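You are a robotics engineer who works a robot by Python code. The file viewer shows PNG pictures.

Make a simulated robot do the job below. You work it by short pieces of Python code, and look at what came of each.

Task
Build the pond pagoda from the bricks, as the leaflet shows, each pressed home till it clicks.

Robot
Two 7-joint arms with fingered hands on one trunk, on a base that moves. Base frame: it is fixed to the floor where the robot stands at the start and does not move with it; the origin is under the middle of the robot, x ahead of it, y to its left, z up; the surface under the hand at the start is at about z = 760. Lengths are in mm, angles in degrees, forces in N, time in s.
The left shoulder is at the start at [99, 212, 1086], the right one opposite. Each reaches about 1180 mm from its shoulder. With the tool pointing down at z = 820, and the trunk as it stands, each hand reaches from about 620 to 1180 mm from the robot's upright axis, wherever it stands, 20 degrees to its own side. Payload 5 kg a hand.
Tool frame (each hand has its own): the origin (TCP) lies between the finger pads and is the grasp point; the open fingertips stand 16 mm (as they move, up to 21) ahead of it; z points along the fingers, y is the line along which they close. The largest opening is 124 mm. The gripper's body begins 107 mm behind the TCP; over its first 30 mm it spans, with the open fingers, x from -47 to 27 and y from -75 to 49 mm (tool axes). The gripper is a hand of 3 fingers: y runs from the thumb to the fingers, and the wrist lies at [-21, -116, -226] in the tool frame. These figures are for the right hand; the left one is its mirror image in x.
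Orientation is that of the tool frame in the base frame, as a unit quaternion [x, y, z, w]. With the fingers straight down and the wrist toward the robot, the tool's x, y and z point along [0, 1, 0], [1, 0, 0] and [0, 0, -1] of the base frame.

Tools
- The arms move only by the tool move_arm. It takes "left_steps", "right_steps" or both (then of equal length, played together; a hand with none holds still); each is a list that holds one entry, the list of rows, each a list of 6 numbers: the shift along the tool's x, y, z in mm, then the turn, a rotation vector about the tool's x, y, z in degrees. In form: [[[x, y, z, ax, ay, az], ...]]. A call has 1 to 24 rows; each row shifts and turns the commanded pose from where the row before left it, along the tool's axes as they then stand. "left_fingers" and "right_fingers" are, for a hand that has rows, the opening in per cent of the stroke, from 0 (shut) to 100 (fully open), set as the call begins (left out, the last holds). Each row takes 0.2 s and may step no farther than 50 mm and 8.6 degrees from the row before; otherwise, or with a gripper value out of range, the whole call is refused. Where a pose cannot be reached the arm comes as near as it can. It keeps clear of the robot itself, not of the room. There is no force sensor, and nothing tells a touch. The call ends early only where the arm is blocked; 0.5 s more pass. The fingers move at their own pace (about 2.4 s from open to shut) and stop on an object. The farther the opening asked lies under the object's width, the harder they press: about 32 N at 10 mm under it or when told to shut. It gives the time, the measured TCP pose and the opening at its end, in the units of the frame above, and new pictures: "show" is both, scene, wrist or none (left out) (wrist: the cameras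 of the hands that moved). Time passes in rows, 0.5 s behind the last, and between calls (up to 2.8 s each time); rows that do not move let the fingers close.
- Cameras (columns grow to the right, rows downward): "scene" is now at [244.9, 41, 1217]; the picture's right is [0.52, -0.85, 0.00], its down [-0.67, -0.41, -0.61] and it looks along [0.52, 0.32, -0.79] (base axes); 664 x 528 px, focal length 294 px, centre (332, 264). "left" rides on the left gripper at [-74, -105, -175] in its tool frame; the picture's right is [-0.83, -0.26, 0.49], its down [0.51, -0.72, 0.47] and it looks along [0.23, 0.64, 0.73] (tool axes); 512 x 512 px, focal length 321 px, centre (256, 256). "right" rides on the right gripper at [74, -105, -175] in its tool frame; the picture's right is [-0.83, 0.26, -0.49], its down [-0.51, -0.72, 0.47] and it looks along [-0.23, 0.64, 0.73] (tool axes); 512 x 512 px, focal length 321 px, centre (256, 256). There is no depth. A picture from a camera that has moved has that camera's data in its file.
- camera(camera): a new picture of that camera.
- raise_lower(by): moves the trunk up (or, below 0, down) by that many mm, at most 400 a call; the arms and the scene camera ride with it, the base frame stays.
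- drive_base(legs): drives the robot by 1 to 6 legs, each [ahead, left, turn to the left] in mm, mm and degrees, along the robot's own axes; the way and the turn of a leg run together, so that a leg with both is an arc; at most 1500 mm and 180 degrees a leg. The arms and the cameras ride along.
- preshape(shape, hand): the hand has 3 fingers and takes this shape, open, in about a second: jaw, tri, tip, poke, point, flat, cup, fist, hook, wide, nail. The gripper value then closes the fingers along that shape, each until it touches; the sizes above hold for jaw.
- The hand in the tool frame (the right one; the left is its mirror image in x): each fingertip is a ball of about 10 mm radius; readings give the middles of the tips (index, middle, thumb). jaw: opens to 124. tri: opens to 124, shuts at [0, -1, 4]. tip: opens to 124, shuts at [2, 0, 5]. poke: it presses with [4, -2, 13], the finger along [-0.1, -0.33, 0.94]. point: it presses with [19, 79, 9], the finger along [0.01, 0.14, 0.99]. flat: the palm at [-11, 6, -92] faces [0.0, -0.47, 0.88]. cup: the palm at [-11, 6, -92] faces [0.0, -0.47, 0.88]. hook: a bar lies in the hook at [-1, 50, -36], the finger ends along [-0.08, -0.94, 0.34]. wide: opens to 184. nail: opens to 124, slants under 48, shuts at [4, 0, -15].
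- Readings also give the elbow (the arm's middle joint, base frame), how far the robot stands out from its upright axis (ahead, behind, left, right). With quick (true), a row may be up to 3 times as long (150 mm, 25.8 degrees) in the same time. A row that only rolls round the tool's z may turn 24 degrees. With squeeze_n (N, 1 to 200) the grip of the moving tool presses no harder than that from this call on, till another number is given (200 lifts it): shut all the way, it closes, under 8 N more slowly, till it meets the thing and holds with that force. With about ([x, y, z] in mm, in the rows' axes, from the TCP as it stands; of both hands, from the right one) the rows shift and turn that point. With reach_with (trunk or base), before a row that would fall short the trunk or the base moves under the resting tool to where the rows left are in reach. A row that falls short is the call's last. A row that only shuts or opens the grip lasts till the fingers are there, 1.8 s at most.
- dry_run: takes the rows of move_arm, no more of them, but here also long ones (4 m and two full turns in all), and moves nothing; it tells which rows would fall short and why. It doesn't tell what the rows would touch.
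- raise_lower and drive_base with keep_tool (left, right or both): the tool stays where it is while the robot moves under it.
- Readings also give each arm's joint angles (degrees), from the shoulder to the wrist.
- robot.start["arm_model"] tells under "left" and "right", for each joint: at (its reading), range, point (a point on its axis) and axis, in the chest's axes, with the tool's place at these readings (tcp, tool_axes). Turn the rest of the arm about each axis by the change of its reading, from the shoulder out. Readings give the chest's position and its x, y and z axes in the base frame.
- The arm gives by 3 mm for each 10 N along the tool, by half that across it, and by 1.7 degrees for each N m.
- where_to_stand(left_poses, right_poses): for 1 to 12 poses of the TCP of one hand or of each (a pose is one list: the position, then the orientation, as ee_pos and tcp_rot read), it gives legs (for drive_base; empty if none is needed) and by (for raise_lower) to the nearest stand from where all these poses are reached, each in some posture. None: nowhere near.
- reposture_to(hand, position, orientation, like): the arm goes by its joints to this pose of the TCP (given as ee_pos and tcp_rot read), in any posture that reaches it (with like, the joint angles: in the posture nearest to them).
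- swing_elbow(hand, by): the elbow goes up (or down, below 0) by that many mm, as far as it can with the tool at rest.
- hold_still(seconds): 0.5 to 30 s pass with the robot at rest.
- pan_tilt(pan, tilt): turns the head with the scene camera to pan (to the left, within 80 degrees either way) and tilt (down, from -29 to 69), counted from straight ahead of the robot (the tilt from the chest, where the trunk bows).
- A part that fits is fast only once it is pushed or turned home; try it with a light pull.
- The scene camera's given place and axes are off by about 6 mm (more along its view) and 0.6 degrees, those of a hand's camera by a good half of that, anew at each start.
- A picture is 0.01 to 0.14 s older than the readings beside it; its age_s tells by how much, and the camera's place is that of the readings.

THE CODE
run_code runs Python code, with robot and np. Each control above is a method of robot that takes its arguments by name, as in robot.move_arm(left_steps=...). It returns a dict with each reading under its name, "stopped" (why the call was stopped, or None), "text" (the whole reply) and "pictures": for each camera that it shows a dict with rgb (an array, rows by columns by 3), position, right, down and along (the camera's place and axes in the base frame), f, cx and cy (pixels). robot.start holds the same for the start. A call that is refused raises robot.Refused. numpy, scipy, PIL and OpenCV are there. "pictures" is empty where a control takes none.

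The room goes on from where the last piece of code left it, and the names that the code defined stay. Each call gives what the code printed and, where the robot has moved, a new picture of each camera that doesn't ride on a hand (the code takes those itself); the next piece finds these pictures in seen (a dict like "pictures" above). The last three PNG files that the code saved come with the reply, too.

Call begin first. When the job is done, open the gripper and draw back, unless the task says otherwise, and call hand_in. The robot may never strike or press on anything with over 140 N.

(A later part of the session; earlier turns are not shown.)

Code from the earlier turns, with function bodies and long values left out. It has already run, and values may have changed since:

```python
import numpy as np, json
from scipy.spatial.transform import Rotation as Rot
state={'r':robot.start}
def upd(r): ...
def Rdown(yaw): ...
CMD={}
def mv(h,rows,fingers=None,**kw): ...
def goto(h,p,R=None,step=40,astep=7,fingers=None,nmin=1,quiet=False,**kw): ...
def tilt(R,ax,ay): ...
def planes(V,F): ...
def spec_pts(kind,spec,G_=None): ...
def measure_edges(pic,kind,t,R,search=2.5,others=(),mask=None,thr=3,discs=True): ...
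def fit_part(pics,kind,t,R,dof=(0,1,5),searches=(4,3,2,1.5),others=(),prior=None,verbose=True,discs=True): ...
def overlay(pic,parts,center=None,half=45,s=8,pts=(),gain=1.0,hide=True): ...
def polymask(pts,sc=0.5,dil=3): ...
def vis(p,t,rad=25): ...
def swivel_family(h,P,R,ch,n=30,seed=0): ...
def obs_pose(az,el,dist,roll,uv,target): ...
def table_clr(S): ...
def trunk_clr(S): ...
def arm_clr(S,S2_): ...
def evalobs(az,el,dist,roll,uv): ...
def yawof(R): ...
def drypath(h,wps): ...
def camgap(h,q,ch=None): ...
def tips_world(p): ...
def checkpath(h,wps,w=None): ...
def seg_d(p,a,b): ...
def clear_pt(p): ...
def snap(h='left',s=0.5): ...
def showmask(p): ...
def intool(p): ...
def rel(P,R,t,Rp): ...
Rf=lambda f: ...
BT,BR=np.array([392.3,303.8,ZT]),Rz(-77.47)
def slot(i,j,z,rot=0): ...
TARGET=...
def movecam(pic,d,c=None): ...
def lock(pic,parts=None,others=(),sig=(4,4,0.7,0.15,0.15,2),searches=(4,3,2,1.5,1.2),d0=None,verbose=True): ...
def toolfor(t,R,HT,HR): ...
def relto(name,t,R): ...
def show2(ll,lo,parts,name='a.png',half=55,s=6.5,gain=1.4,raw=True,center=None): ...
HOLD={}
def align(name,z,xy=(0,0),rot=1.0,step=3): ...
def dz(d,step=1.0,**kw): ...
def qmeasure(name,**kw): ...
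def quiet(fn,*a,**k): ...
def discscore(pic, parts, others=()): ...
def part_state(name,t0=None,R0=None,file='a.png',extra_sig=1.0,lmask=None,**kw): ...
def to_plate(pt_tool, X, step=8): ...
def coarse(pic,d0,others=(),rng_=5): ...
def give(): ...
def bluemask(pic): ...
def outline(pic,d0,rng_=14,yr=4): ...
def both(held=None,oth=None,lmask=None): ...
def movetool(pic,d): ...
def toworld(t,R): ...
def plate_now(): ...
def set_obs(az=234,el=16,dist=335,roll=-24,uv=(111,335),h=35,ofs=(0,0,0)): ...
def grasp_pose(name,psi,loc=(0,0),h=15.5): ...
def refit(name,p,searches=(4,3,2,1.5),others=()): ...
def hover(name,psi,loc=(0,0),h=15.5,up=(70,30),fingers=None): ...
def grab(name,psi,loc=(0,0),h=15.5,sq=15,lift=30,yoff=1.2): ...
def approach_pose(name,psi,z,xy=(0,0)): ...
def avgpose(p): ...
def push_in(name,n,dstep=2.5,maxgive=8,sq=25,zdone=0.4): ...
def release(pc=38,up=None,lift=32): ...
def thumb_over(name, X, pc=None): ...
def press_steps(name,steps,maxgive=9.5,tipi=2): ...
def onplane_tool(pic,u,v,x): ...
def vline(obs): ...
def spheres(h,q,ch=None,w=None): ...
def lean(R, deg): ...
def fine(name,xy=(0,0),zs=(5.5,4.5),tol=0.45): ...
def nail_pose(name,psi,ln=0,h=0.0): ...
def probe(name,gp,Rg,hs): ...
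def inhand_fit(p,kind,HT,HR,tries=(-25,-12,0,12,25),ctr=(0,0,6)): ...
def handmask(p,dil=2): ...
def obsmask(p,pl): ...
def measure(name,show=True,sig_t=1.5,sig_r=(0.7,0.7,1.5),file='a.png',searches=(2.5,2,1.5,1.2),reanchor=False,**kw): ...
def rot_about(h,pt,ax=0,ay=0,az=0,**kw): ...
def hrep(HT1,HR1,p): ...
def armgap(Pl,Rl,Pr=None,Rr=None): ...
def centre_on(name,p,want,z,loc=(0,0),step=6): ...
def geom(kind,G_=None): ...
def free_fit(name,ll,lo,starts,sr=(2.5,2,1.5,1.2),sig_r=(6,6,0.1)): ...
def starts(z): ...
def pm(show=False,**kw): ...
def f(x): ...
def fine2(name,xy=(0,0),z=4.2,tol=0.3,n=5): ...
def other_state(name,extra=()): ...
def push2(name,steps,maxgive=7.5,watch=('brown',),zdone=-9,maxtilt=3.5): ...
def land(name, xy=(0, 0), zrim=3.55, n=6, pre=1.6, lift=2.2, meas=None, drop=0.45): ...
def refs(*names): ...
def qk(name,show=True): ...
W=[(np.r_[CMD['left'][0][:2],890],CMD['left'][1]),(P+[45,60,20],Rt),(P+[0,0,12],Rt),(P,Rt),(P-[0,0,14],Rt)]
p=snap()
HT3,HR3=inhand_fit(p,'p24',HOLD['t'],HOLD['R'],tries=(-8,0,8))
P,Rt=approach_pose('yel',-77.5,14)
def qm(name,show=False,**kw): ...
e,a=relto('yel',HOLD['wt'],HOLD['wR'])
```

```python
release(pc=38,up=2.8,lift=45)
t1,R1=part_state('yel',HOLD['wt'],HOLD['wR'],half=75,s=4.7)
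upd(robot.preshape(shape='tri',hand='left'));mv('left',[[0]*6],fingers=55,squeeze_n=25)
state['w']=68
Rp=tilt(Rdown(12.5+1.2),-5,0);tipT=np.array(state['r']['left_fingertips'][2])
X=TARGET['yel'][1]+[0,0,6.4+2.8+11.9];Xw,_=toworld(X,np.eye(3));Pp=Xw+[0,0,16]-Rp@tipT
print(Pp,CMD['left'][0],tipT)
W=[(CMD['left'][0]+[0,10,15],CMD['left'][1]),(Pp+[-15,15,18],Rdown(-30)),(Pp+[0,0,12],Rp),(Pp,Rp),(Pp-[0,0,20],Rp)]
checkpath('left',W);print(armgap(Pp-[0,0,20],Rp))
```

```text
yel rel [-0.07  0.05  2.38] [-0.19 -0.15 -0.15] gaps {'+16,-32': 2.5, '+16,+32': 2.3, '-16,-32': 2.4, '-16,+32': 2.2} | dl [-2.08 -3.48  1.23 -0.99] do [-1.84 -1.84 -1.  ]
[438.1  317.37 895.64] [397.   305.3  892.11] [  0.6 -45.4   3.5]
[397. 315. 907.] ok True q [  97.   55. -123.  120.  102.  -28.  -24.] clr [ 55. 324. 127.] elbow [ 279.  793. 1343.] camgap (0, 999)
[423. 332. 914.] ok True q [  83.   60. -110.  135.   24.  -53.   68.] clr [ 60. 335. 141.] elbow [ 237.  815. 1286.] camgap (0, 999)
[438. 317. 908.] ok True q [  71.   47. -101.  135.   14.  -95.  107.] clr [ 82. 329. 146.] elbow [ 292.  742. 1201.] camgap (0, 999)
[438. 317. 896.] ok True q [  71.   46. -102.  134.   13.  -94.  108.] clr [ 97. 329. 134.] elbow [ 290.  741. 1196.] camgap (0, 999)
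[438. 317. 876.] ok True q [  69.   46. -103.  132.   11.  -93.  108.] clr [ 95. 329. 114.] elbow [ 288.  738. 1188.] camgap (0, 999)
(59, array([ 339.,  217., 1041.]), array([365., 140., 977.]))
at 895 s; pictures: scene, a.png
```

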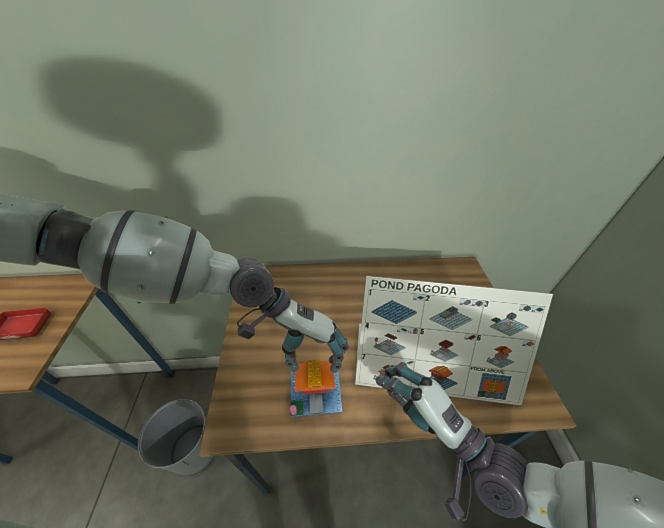

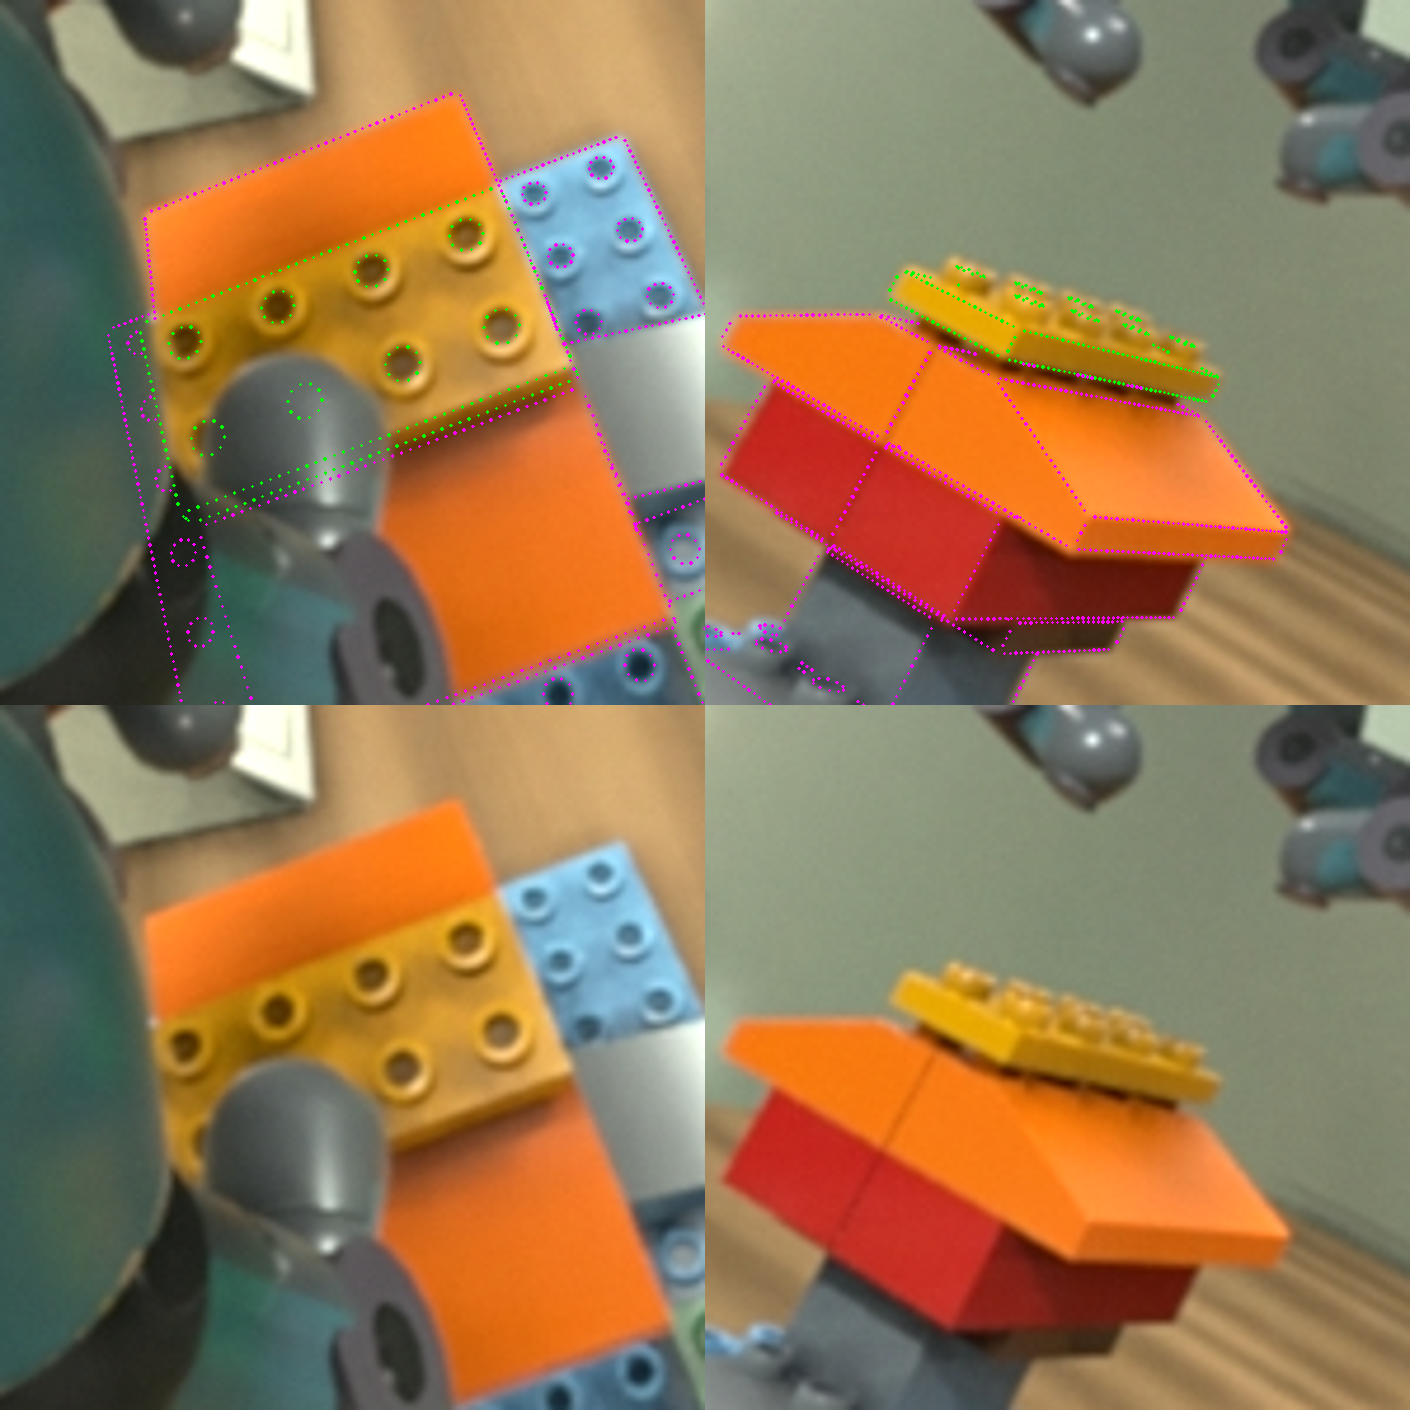

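```python
for w_ in W[:4]: goto('left',*w_,step=14,astep=6,quiet=True)
X=TARGET['yel'][1]+[0,0,6.4+2.5+11.9]
thumb_over('yel',X)
ZP0=CMD['left'][0][2];print('baseline give',round(give(),1))
def press_more(name,steps,maxgive,watch=('orgL','brown')):
    state['loaded']=True
    for d in steps:
        d=np.array([0,0,-d]) if np.isscalar(d) else BR@np.array(d)
        goto('left',CMD['left'][0]+d,step=1.2,quiet=True);t1,R1=part_state(name,HOLD['wt'],HOLD['wR'],file='a.png',half=75,s=4.7);g_=give();e,a=relto(name,t1,R1)
        P_,R__=HOLD['ll']['tool'];tp_=BR.T@(P_+R__@HOLD['ll']['tips'][2]-TARGET[name][1])
        print('   down',round(ZP0-CMD['left'][0][2],1),'give',round(g_,1),'thumb',HOLD['ll']['tips'][2],'at',tp_.round(1));refs(*watch)
        if g_>maxgive or np.abs(e[:2]).max()>1.3 or np.abs(a[:2]).max()>4: break
    state['loaded']=False
press_more('yel',[6,3,3,2],maxgive=13)
```

```text
yel rel [-0.02  0.16  2.44] [-0.34 -0.12 -0.34] gaps {'+16,-32': 2.7, '+16,+32': 2.3, '-16,-32': 2.6, '-16,+32': 2.2} | dl [-1.53 -4.11  1.54 -0.95] do [-2.27 -2.19 -0.87]
left cmd [438.  317.2 895.6] meas-cmd [-0.7  0.6  4. ] aerr [-0.   0.  -0.3] w 68.4 q [ 68  47 -98 134  12 -95 105] clr [ 98. 330. 135.]
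yel rel [-0.13  0.14  2.41] [-0.39 -0.08 -0.23] gaps {'+16,-32': 2.6, '+16,+32': 2.2, '-16,-32': 2.6, '-16,+32': 2.2} | dl [-0.87 -4.11  1.49 -0.93] do [-2.22 -2.2  -0.88]
thumb off [0.45 1.15 3.1 ]
left cmd [436.8 317.4 880.8] meas-cmd [-2.  -0.5  2.7] aerr [-0.   0.  -0.3] w 68.6 q [  67   47 -100  133   11  -94  106] clr [ 97. 331. 121.]
baseline give 2.9
yel rel [-0.12  0.21  2.14] [ 0.64  1.66 -0.43] gaps {'+16,-32': 1.3, '+16,+32': 2.0, '-16,-32': 2.2, '-16,+32': 3.0} | dl [-0.01 -5.35  0.72 -0.92] do [-1.92 -1.79 -0.98]
   down 6.0 give 7.6 thumb [ -0.3 -44.9   3.1] at [ 1.4 -1.6 24.8]
     orgL [-0.1 -0.1 -1. ] [-1.5 -1.4 -0.2] brown [-0.1 -0.1 -0.5] [ 0.1  0.1 -0. ]
yel rel [-0.05  0.15  1.44] [ 2.51  2.95 -0.41] gaps {'+16,-32': -0.8, '+16,+32': 2.0, '-16,-32': 0.9, '-16,+32': 3.7} | dl [-0.59 -4.7   0.37 -0.86] do [-2.02 -1.91 -0.94]
   down 9.0 give 10.4 thumb [  0.5 -44.9   4.2] at [ 1.  -1.5 23.1]
     orgL [-0.2 -0.  -1.3] [-1.6 -0.7 -0.1] brown [-0.1 -0.1 -0.5] [ 0.4 -0.2 -0. ]
yel rel [-0.09  0.1   1.43] [ 2.08  2.69 -0.3 ] gaps {'+16,-32': -0.5, '+16,+32': 1.9, '-16,-32': 1.0, '-16,+32': 3.3} | dl [-0.19 -4.6   0.72 -0.86] do [-2.46 -2.33 -0.87]
   down 12.0 give 12.5 thumb [ -0.2 -44.8   2.7] at [ 1.3 -1.5 23.8]
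     orgL [-0.1 -0.  -1.3] [-1.7 -0.3  0. ] brown [-0.1 -0.1 -0.2] [ 0.6  0.2 -0. ]
yel rel [-0.02  0.12  1.35] [ 2.06  2.6  -0.31] gaps {'+16,-32': -0.5, '+16,+32': 1.8, '-16,-32': 0.9, '-16,+32': 3.2} | dl [ 0.54 -4.19  0.47 -0.79] do [-2.89 -2.46 -0.81]
   down 14.0 give 14.9 thumb [ -0.2 -45.    3.2] at [ 1.4 -1.7 23.3]
     orgL [-0.2 -0.  -1.6] [-2.  -0.4 -0.1] brown [-0.1 -0.1 -0.2] [ 0.6  0.3 -0. ]
at 910 s; pictures: scene, b.png, a.png
```

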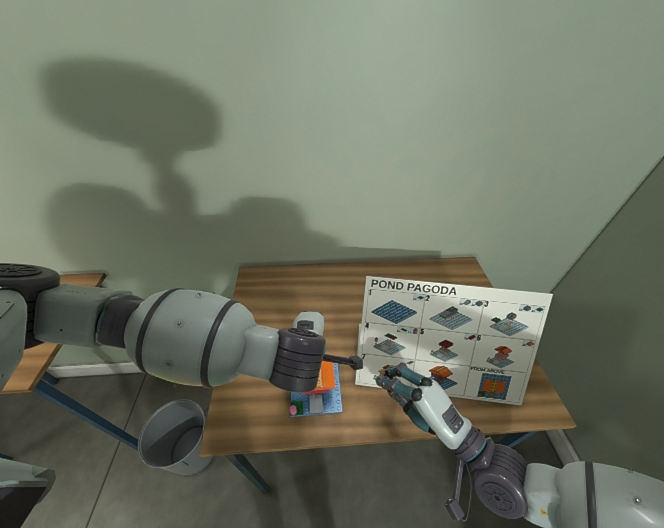

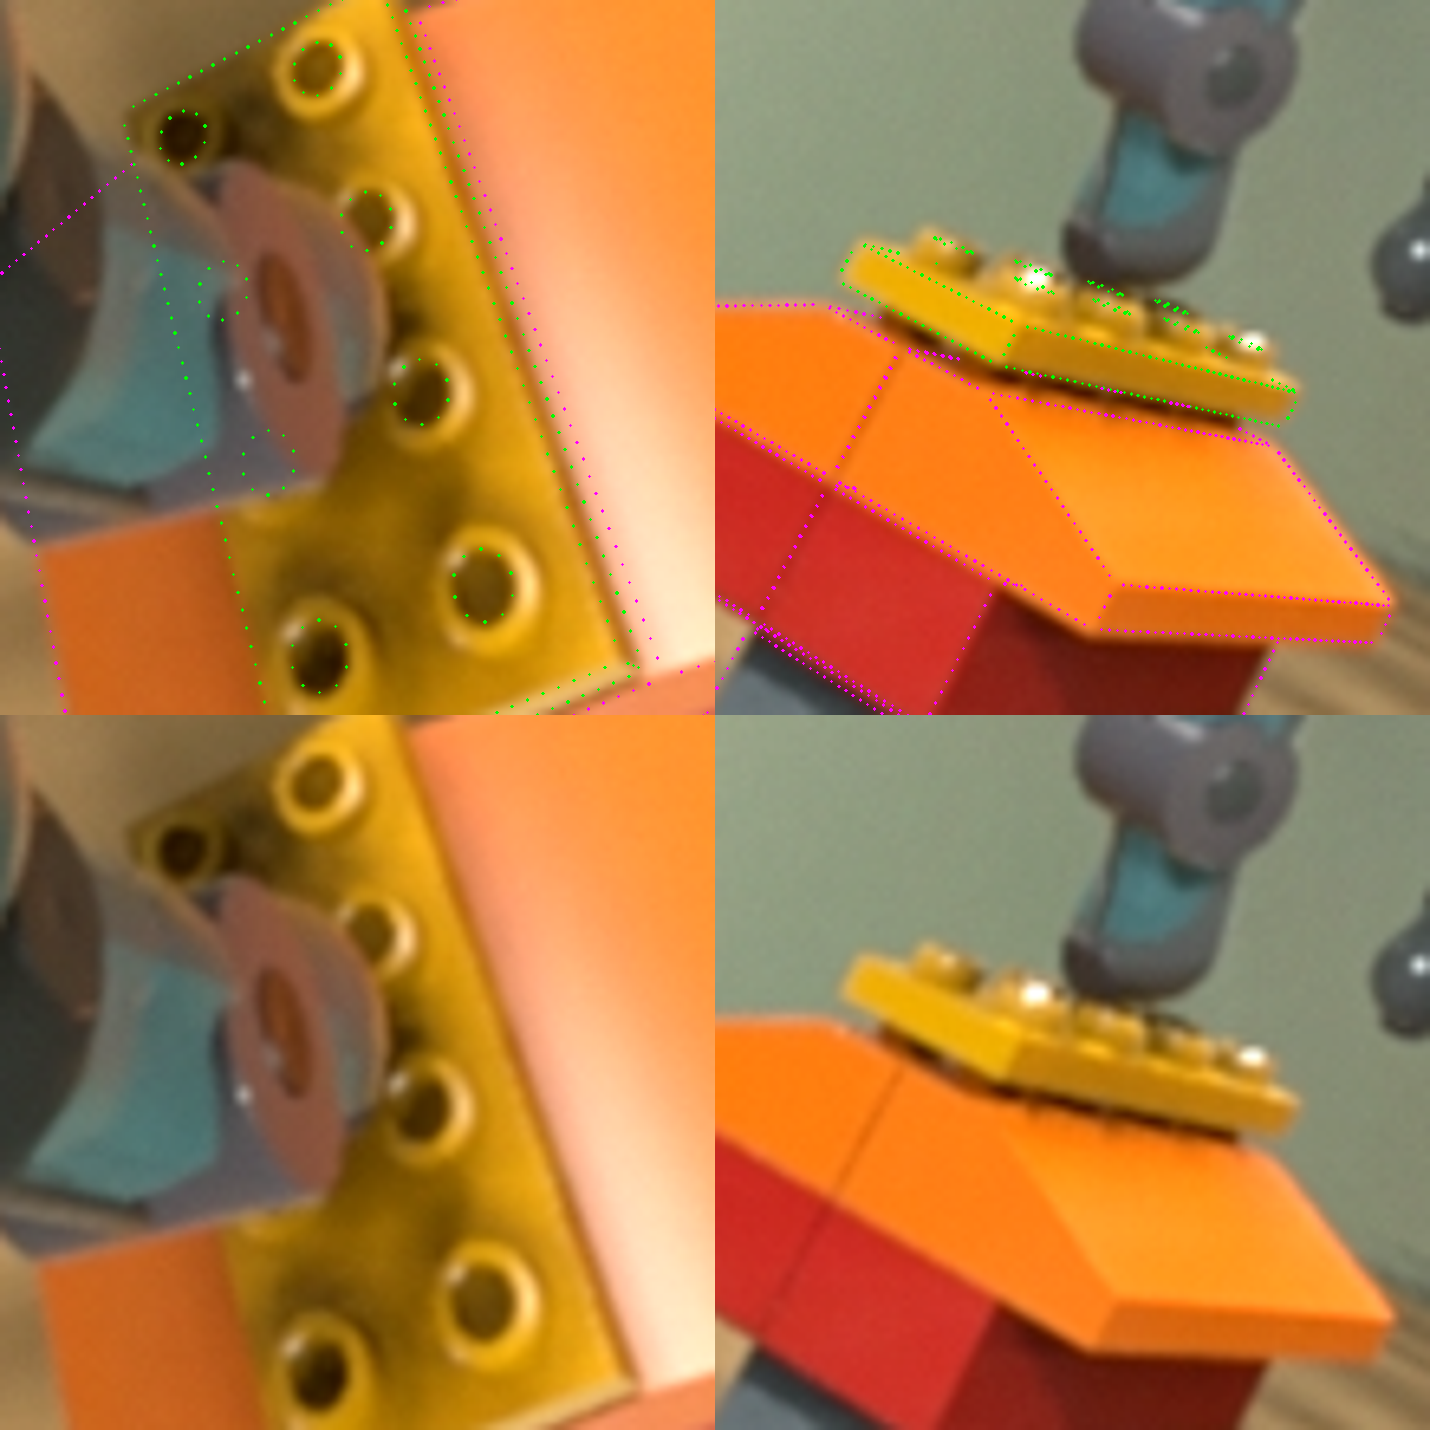

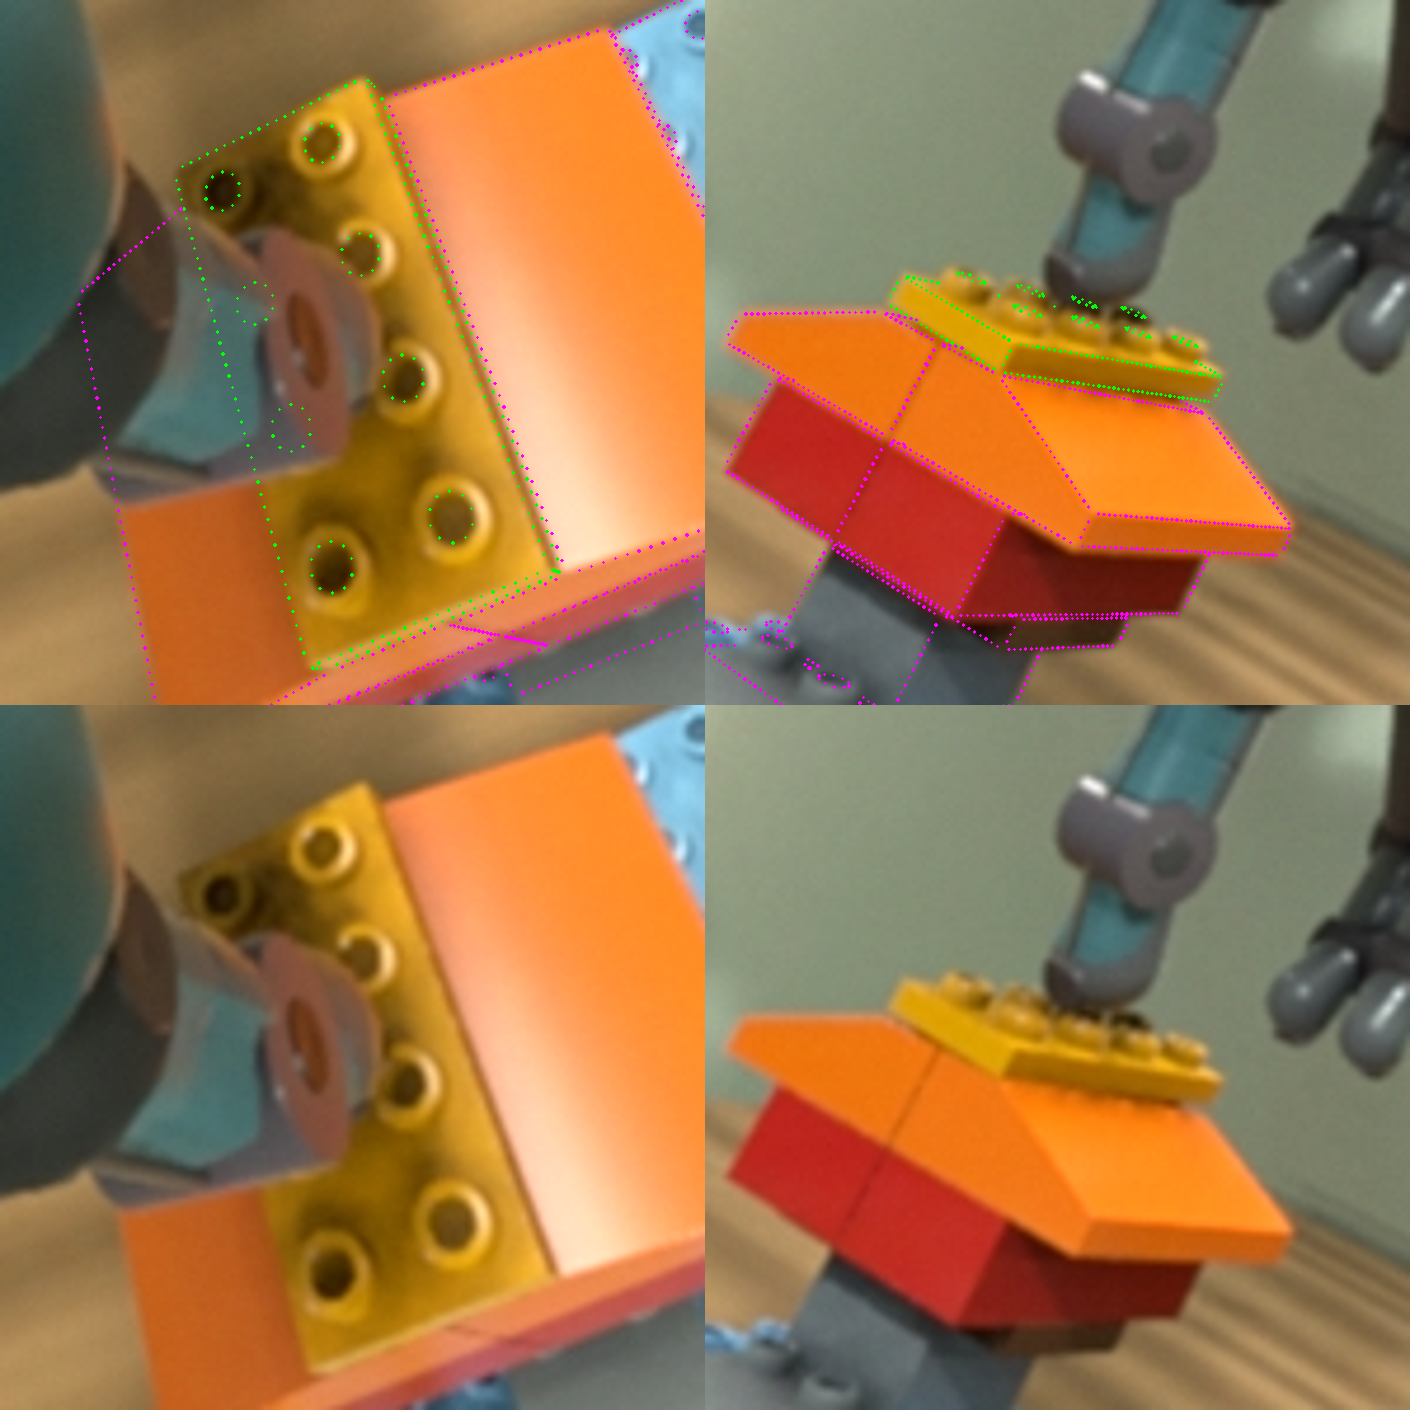

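```python
goto('left',np.r_[CMD['left'][0][:2],ZP0+3],step=2,quiet=True)
X=TARGET['yel'][1]+[0,0,6.4+2.2+13.5]+BR@np.array([-2.3,8.5,0])
thumb_over('yel',X)
ZP0=CMD['left'][0][2];print('baseline give',round(give(),1))
press_more('yel',[6,3,3,2],maxgive=14)
```

```text
yel rel [-0.04  0.1   1.33] [ 2.01  2.63 -0.32] gaps {'+16,-32': -0.5, '+16,+32': 1.7, '-16,-32': 0.9, '-16,+32': 3.2} | dl [-1.06 -4.28  1.45 -0.99] do [-2.2  -1.72 -0.89]
left cmd [445.1 320.9 883.8] meas-cmd [-1.5  1.1  3.8] aerr [-0.   0.  -0.1] w 68.4 q [ 68  47 -99 133  12 -93 105] clr [100. 322. 127.]
yel rel [-0.1   0.16  0.65] [ 1.02  1.83 -0.01] gaps {'+16,-32': -0.4, '+16,+32': 0.7, '-16,-32': 0.6, '-16,+32': 1.7} | dl [-0.93 -4.17  1.89 -0.92] do [-2.02 -1.68 -0.96]
thumb off [-0.22  0.08  3.65]
baseline give 3.3
yel rel [-0.15  0.13  1.11] [ 1.84  2.23 -0.2 ] gaps {'+16,-32': -0.5, '+16,+32': 1.5, '-16,-32': 0.7, '-16,+32': 2.8} | dl [ 0.59 -4.12  0.13 -0.86] do [-2.75 -0.87 -0.89]
   down 6.0 give 8.1 thumb [  0.6 -43.    4.5] at [-1.5 10.  22.9]
     orgL [-0.2 -0.  -0.9] [-1.3 -0.5 -0.1] brown [-0.1 -0.1 -0.5] [-0.  -0.4 -0.1]
yel rel [-0.09  0.04  0.82] [ 1.74  0.92 -0.18] gaps {'+16,-32': -0.4, '+16,+32': 1.5, '-16,-32': 0.1, '-16,+32': 2.0} | dl [ 0.3  -4.4  -0.35 -0.83] do [-2.76 -0.87 -0.87]
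   down 9.0 give 10.5 thumb [  1.2 -45.3   3. ] at [-2.6  7.9 23.2]
     orgL [-0.3 -0.1 -1. ] [-0.9 -0.5 -0.1] brown [-0.1 -0.1 -0.6] [ 0.3 -0.4 -0. ]
yel rel [-0.11  0.   -0.25] [-0.28  1.62 -0.04] gaps {'+16,-32': -0.5, '+16,+32': -0.8, '-16,-32': 0.4, '-16,+32': 0.1} | dl [-0.91 -4.56 -0.04 -0.87] do [-3.98 -1.07 -0.82]
   down 12.0 give 8.8 thumb [ -2.7 -48.5   3.6] at [ 0.9  3.8 17.9]
     orgL [-0.2 -0.1 -1.4] [-1.8  0.5 -0.1] brown [-0.1 -0.  -0.3] [ 0.   0.2 -0. ]
yel rel [ 0.13 -0.14  0.51] [-0.42  1.61 -0.15] gaps {'+16,-32': 0.3, '+16,+32': -0.2, '-16,-32': 1.2, '-16,+32': 0.7} | dl [ 0.04 -4.07  0.18 -0.88] do [-4.61 -2.9  -0.82]
   down 14.0 give 10.5 thumb [ -1.2 -46.3   3.6] at [ 1.7  4.6 17.8]
     orgL [-0.  -0.  -0.9] [-1.3  0.1  0. ] brown [-0.1 -0.1 -0.1] [-0.  -0.1 -0. ]
at 920 s; pictures: scene, b.png, a.png
```

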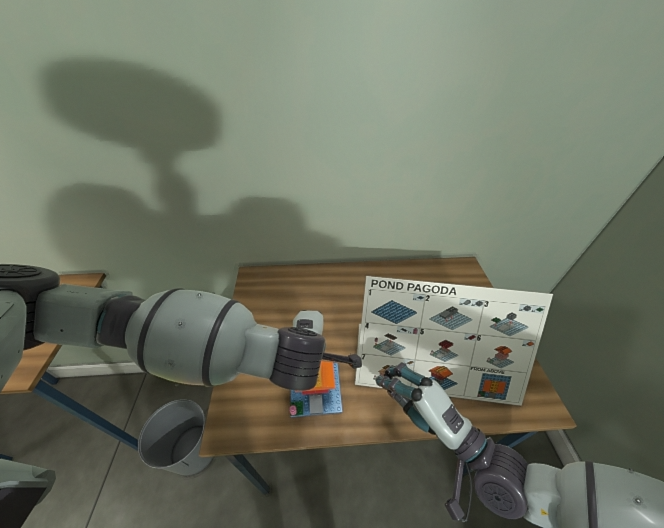

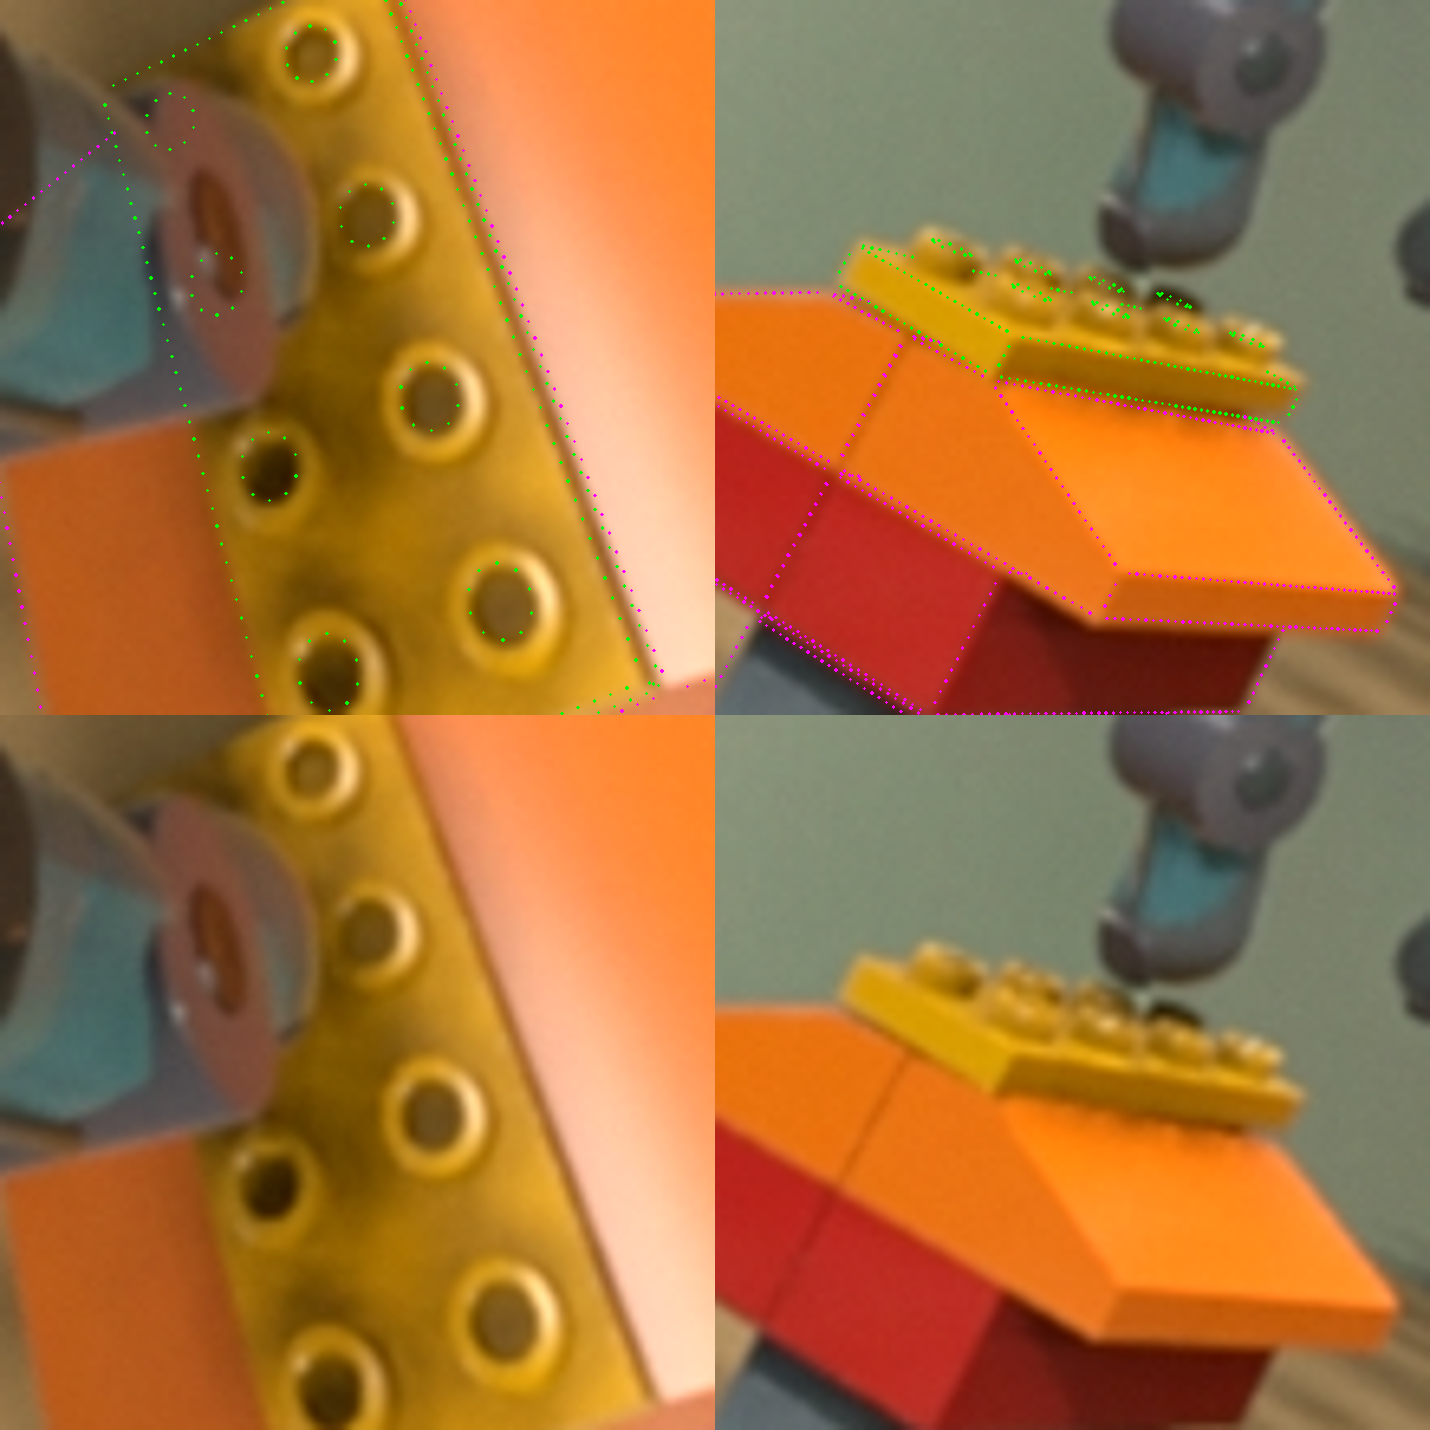

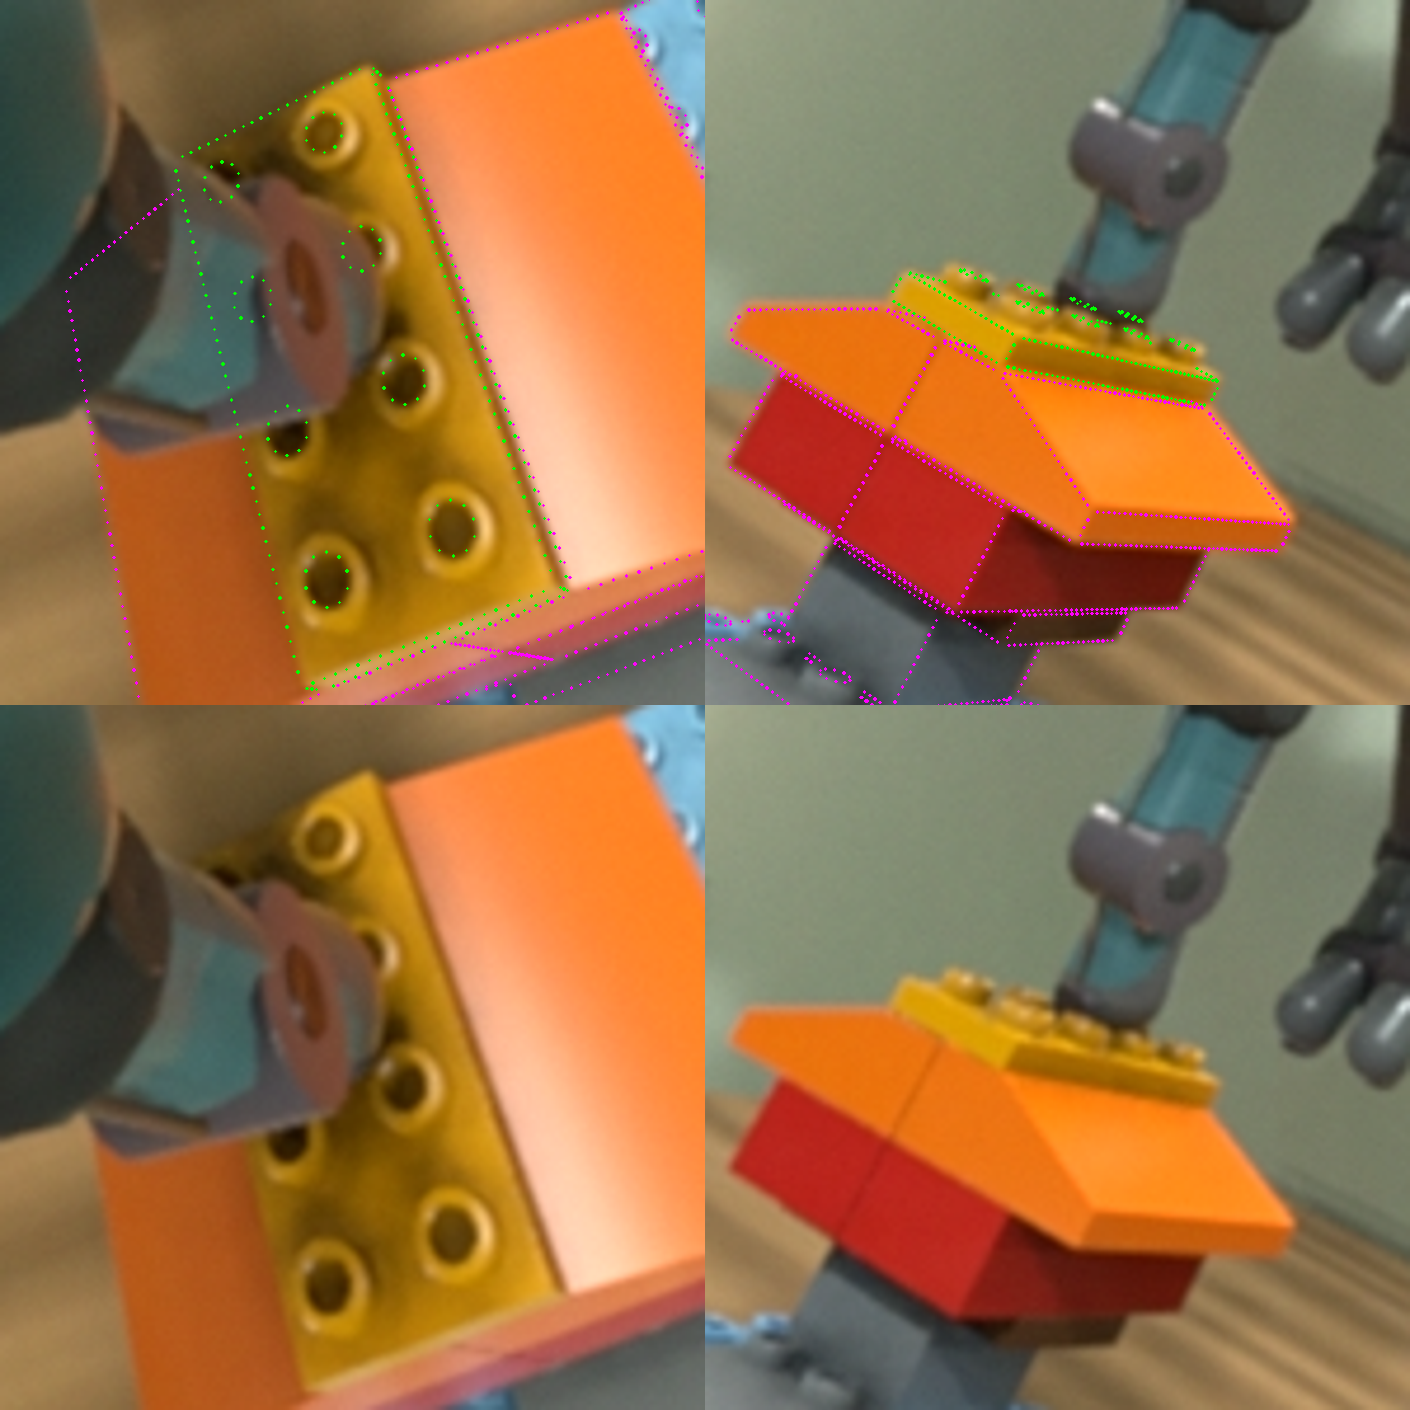

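```python
press_more('yel',[2.5,2.5,2,2],maxgive=18.5)
```

```text
yel rel [-0.34  0.21 -0.59] [-0.55  1.36 -0.05] gaps {'+16,-32': -0.7, '+16,+32': -1.3, '-16,-32': 0.1, '-16,+32': -0.5} | dl [-1.25 -4.26 -0.03 -0.91] do [-1.97  0.16 -0.96]
   down 16.5 give 12.6 thumb [  0.  -45.    3.1] at [ 0.6  4.5 17.7]
     orgL [-0.1 -0.1 -0.6] [-1.5 -1.1 -0. ] brown [-0.1 -0.  -0.2] [ 0.1  0.3 -0. ]
yel rel [-0.17 -0.02  0.13] [-0.55  1.42 -0.12] gaps {'+16,-32': 0.0, '+16,+32': -0.6, '-16,-32': 0.8, '-16,+32': 0.2} | dl [ 0.32 -4.61  0.12 -0.86] do [-3.88 -2.11 -0.82]
   down 19.0 give 15.1 thumb [  0.  -45.    3.1] at [ 1.3  5.1 17.8]
     orgL [-0.1 -0.  -1.1] [-1.8  0.8 -0. ] brown [-0.1 -0.1  0. ] [-0.2  0.2 -0. ]
yel rel [-0.14 -0.08  0.2 ] [-0.52  1.4  -0.13] gaps {'+16,-32': 0.1, '+16,+32': -0.5, '-16,-32': 0.9, '-16,+32': 0.3} | dl [ 0.03 -4.78 -0.16 -0.89] do [-3.58 -3.15 -0.77]
   down 21.0 give 17.7 thumb [ -0.1 -45.9   4.5] at [ 1.7  3.9 16.6]
     orgL [-0.1 -0.1 -1. ] [-1.9 -0.1 -0.1] brown [-0.1 -0.1  0. ] [ 0.5  0.1 -0. ]
yel rel [-0.09  0.04 -0.26] [-0.4   0.61 -0.12] gaps {'+16,-32': -0.2, '+16,+32': -0.7, '-16,-32': 0.1, '-16,+32': -0.3} | dl [-1.37 -5.29 -0.06 -0.88] do [-2.98 -2.58 -0.89]
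   down 23.0 give 19.5 thumb [  0.1 -44.    3.3] at [ 1.2  5.7 17.6]
     orgL [-0.2 -0.1 -1.1] [-2.   0.  -0.1] brown [-0.1 -0.  -0.1] [-0.1  0.1  0. ]
at 925 s; pictures: scene, a.png
```

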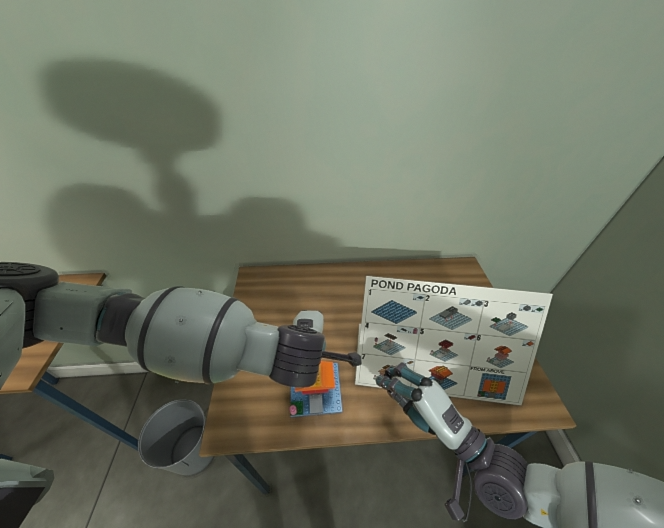

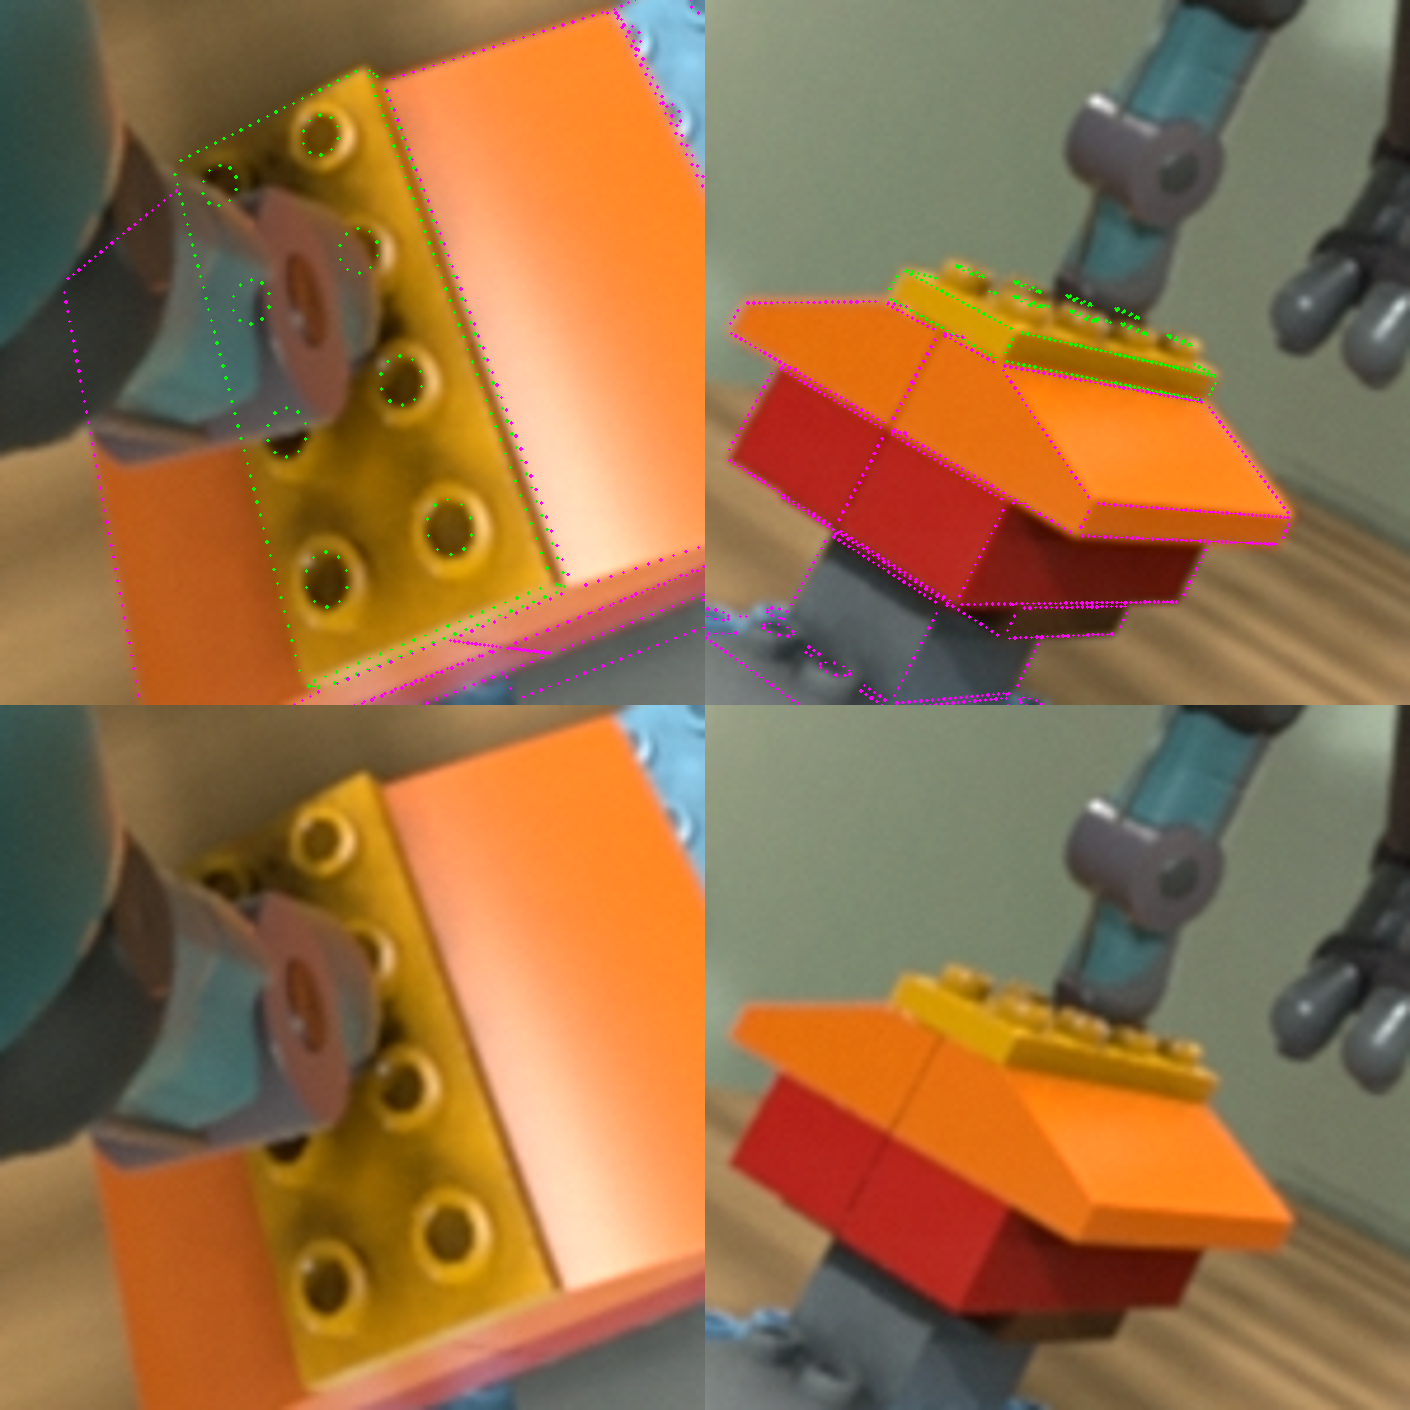

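```python
print(CMD['left'][0], ZP0)
r=goto('left',np.r_[CMD['left'][0][:2],ZP0+3],step=1.5)
r=dz(40,step=8)
print(CMD['left'][0])
print(part_state('yel',TARGET['yel'][1],TARGET['yel'][2],half=75,s=4.7))
```

```text
[445.12 320.87 857.33] 880.3346341863601
left cmd [445.1 320.9 883.3] meas-cmd [-2.5  0.1  3.1] aerr [-0.1 -0.1 -0.2] w 67.4 q [ 68  47 -99 133  12 -93 105] clr [ 99. 324. 125.]
left cmd [445.1 320.9 923.3] meas-cmd [-1.9  1.5  2.6] aerr [-0.1 -0.1 -0.2] w 67.7 q [ 71  48 -97 136  15 -96 104] clr [103. 325. 165.]
[445.12 320.87 923.33]
yel rel [-0.2   0.12 -0.78] [-0.54  0.81  0.16] gaps {'+16,-32': -0.7, '+16,+32': -1.3, '-16,-32': -0.3, '-16,+32': -0.8} | dl [-5.81 -6.47  1.48 -0.91] do [-5.09 -3.1  -1.1 ]
(array([392.38, 304.02, 850.32]), array([[ 0.23,  0.97,  0.01],
       [-0.97,  0.23, -0.01],
       [-0.01, -0.01,  1.  ]]))
at 931 s; pictures: scene, a.png
```

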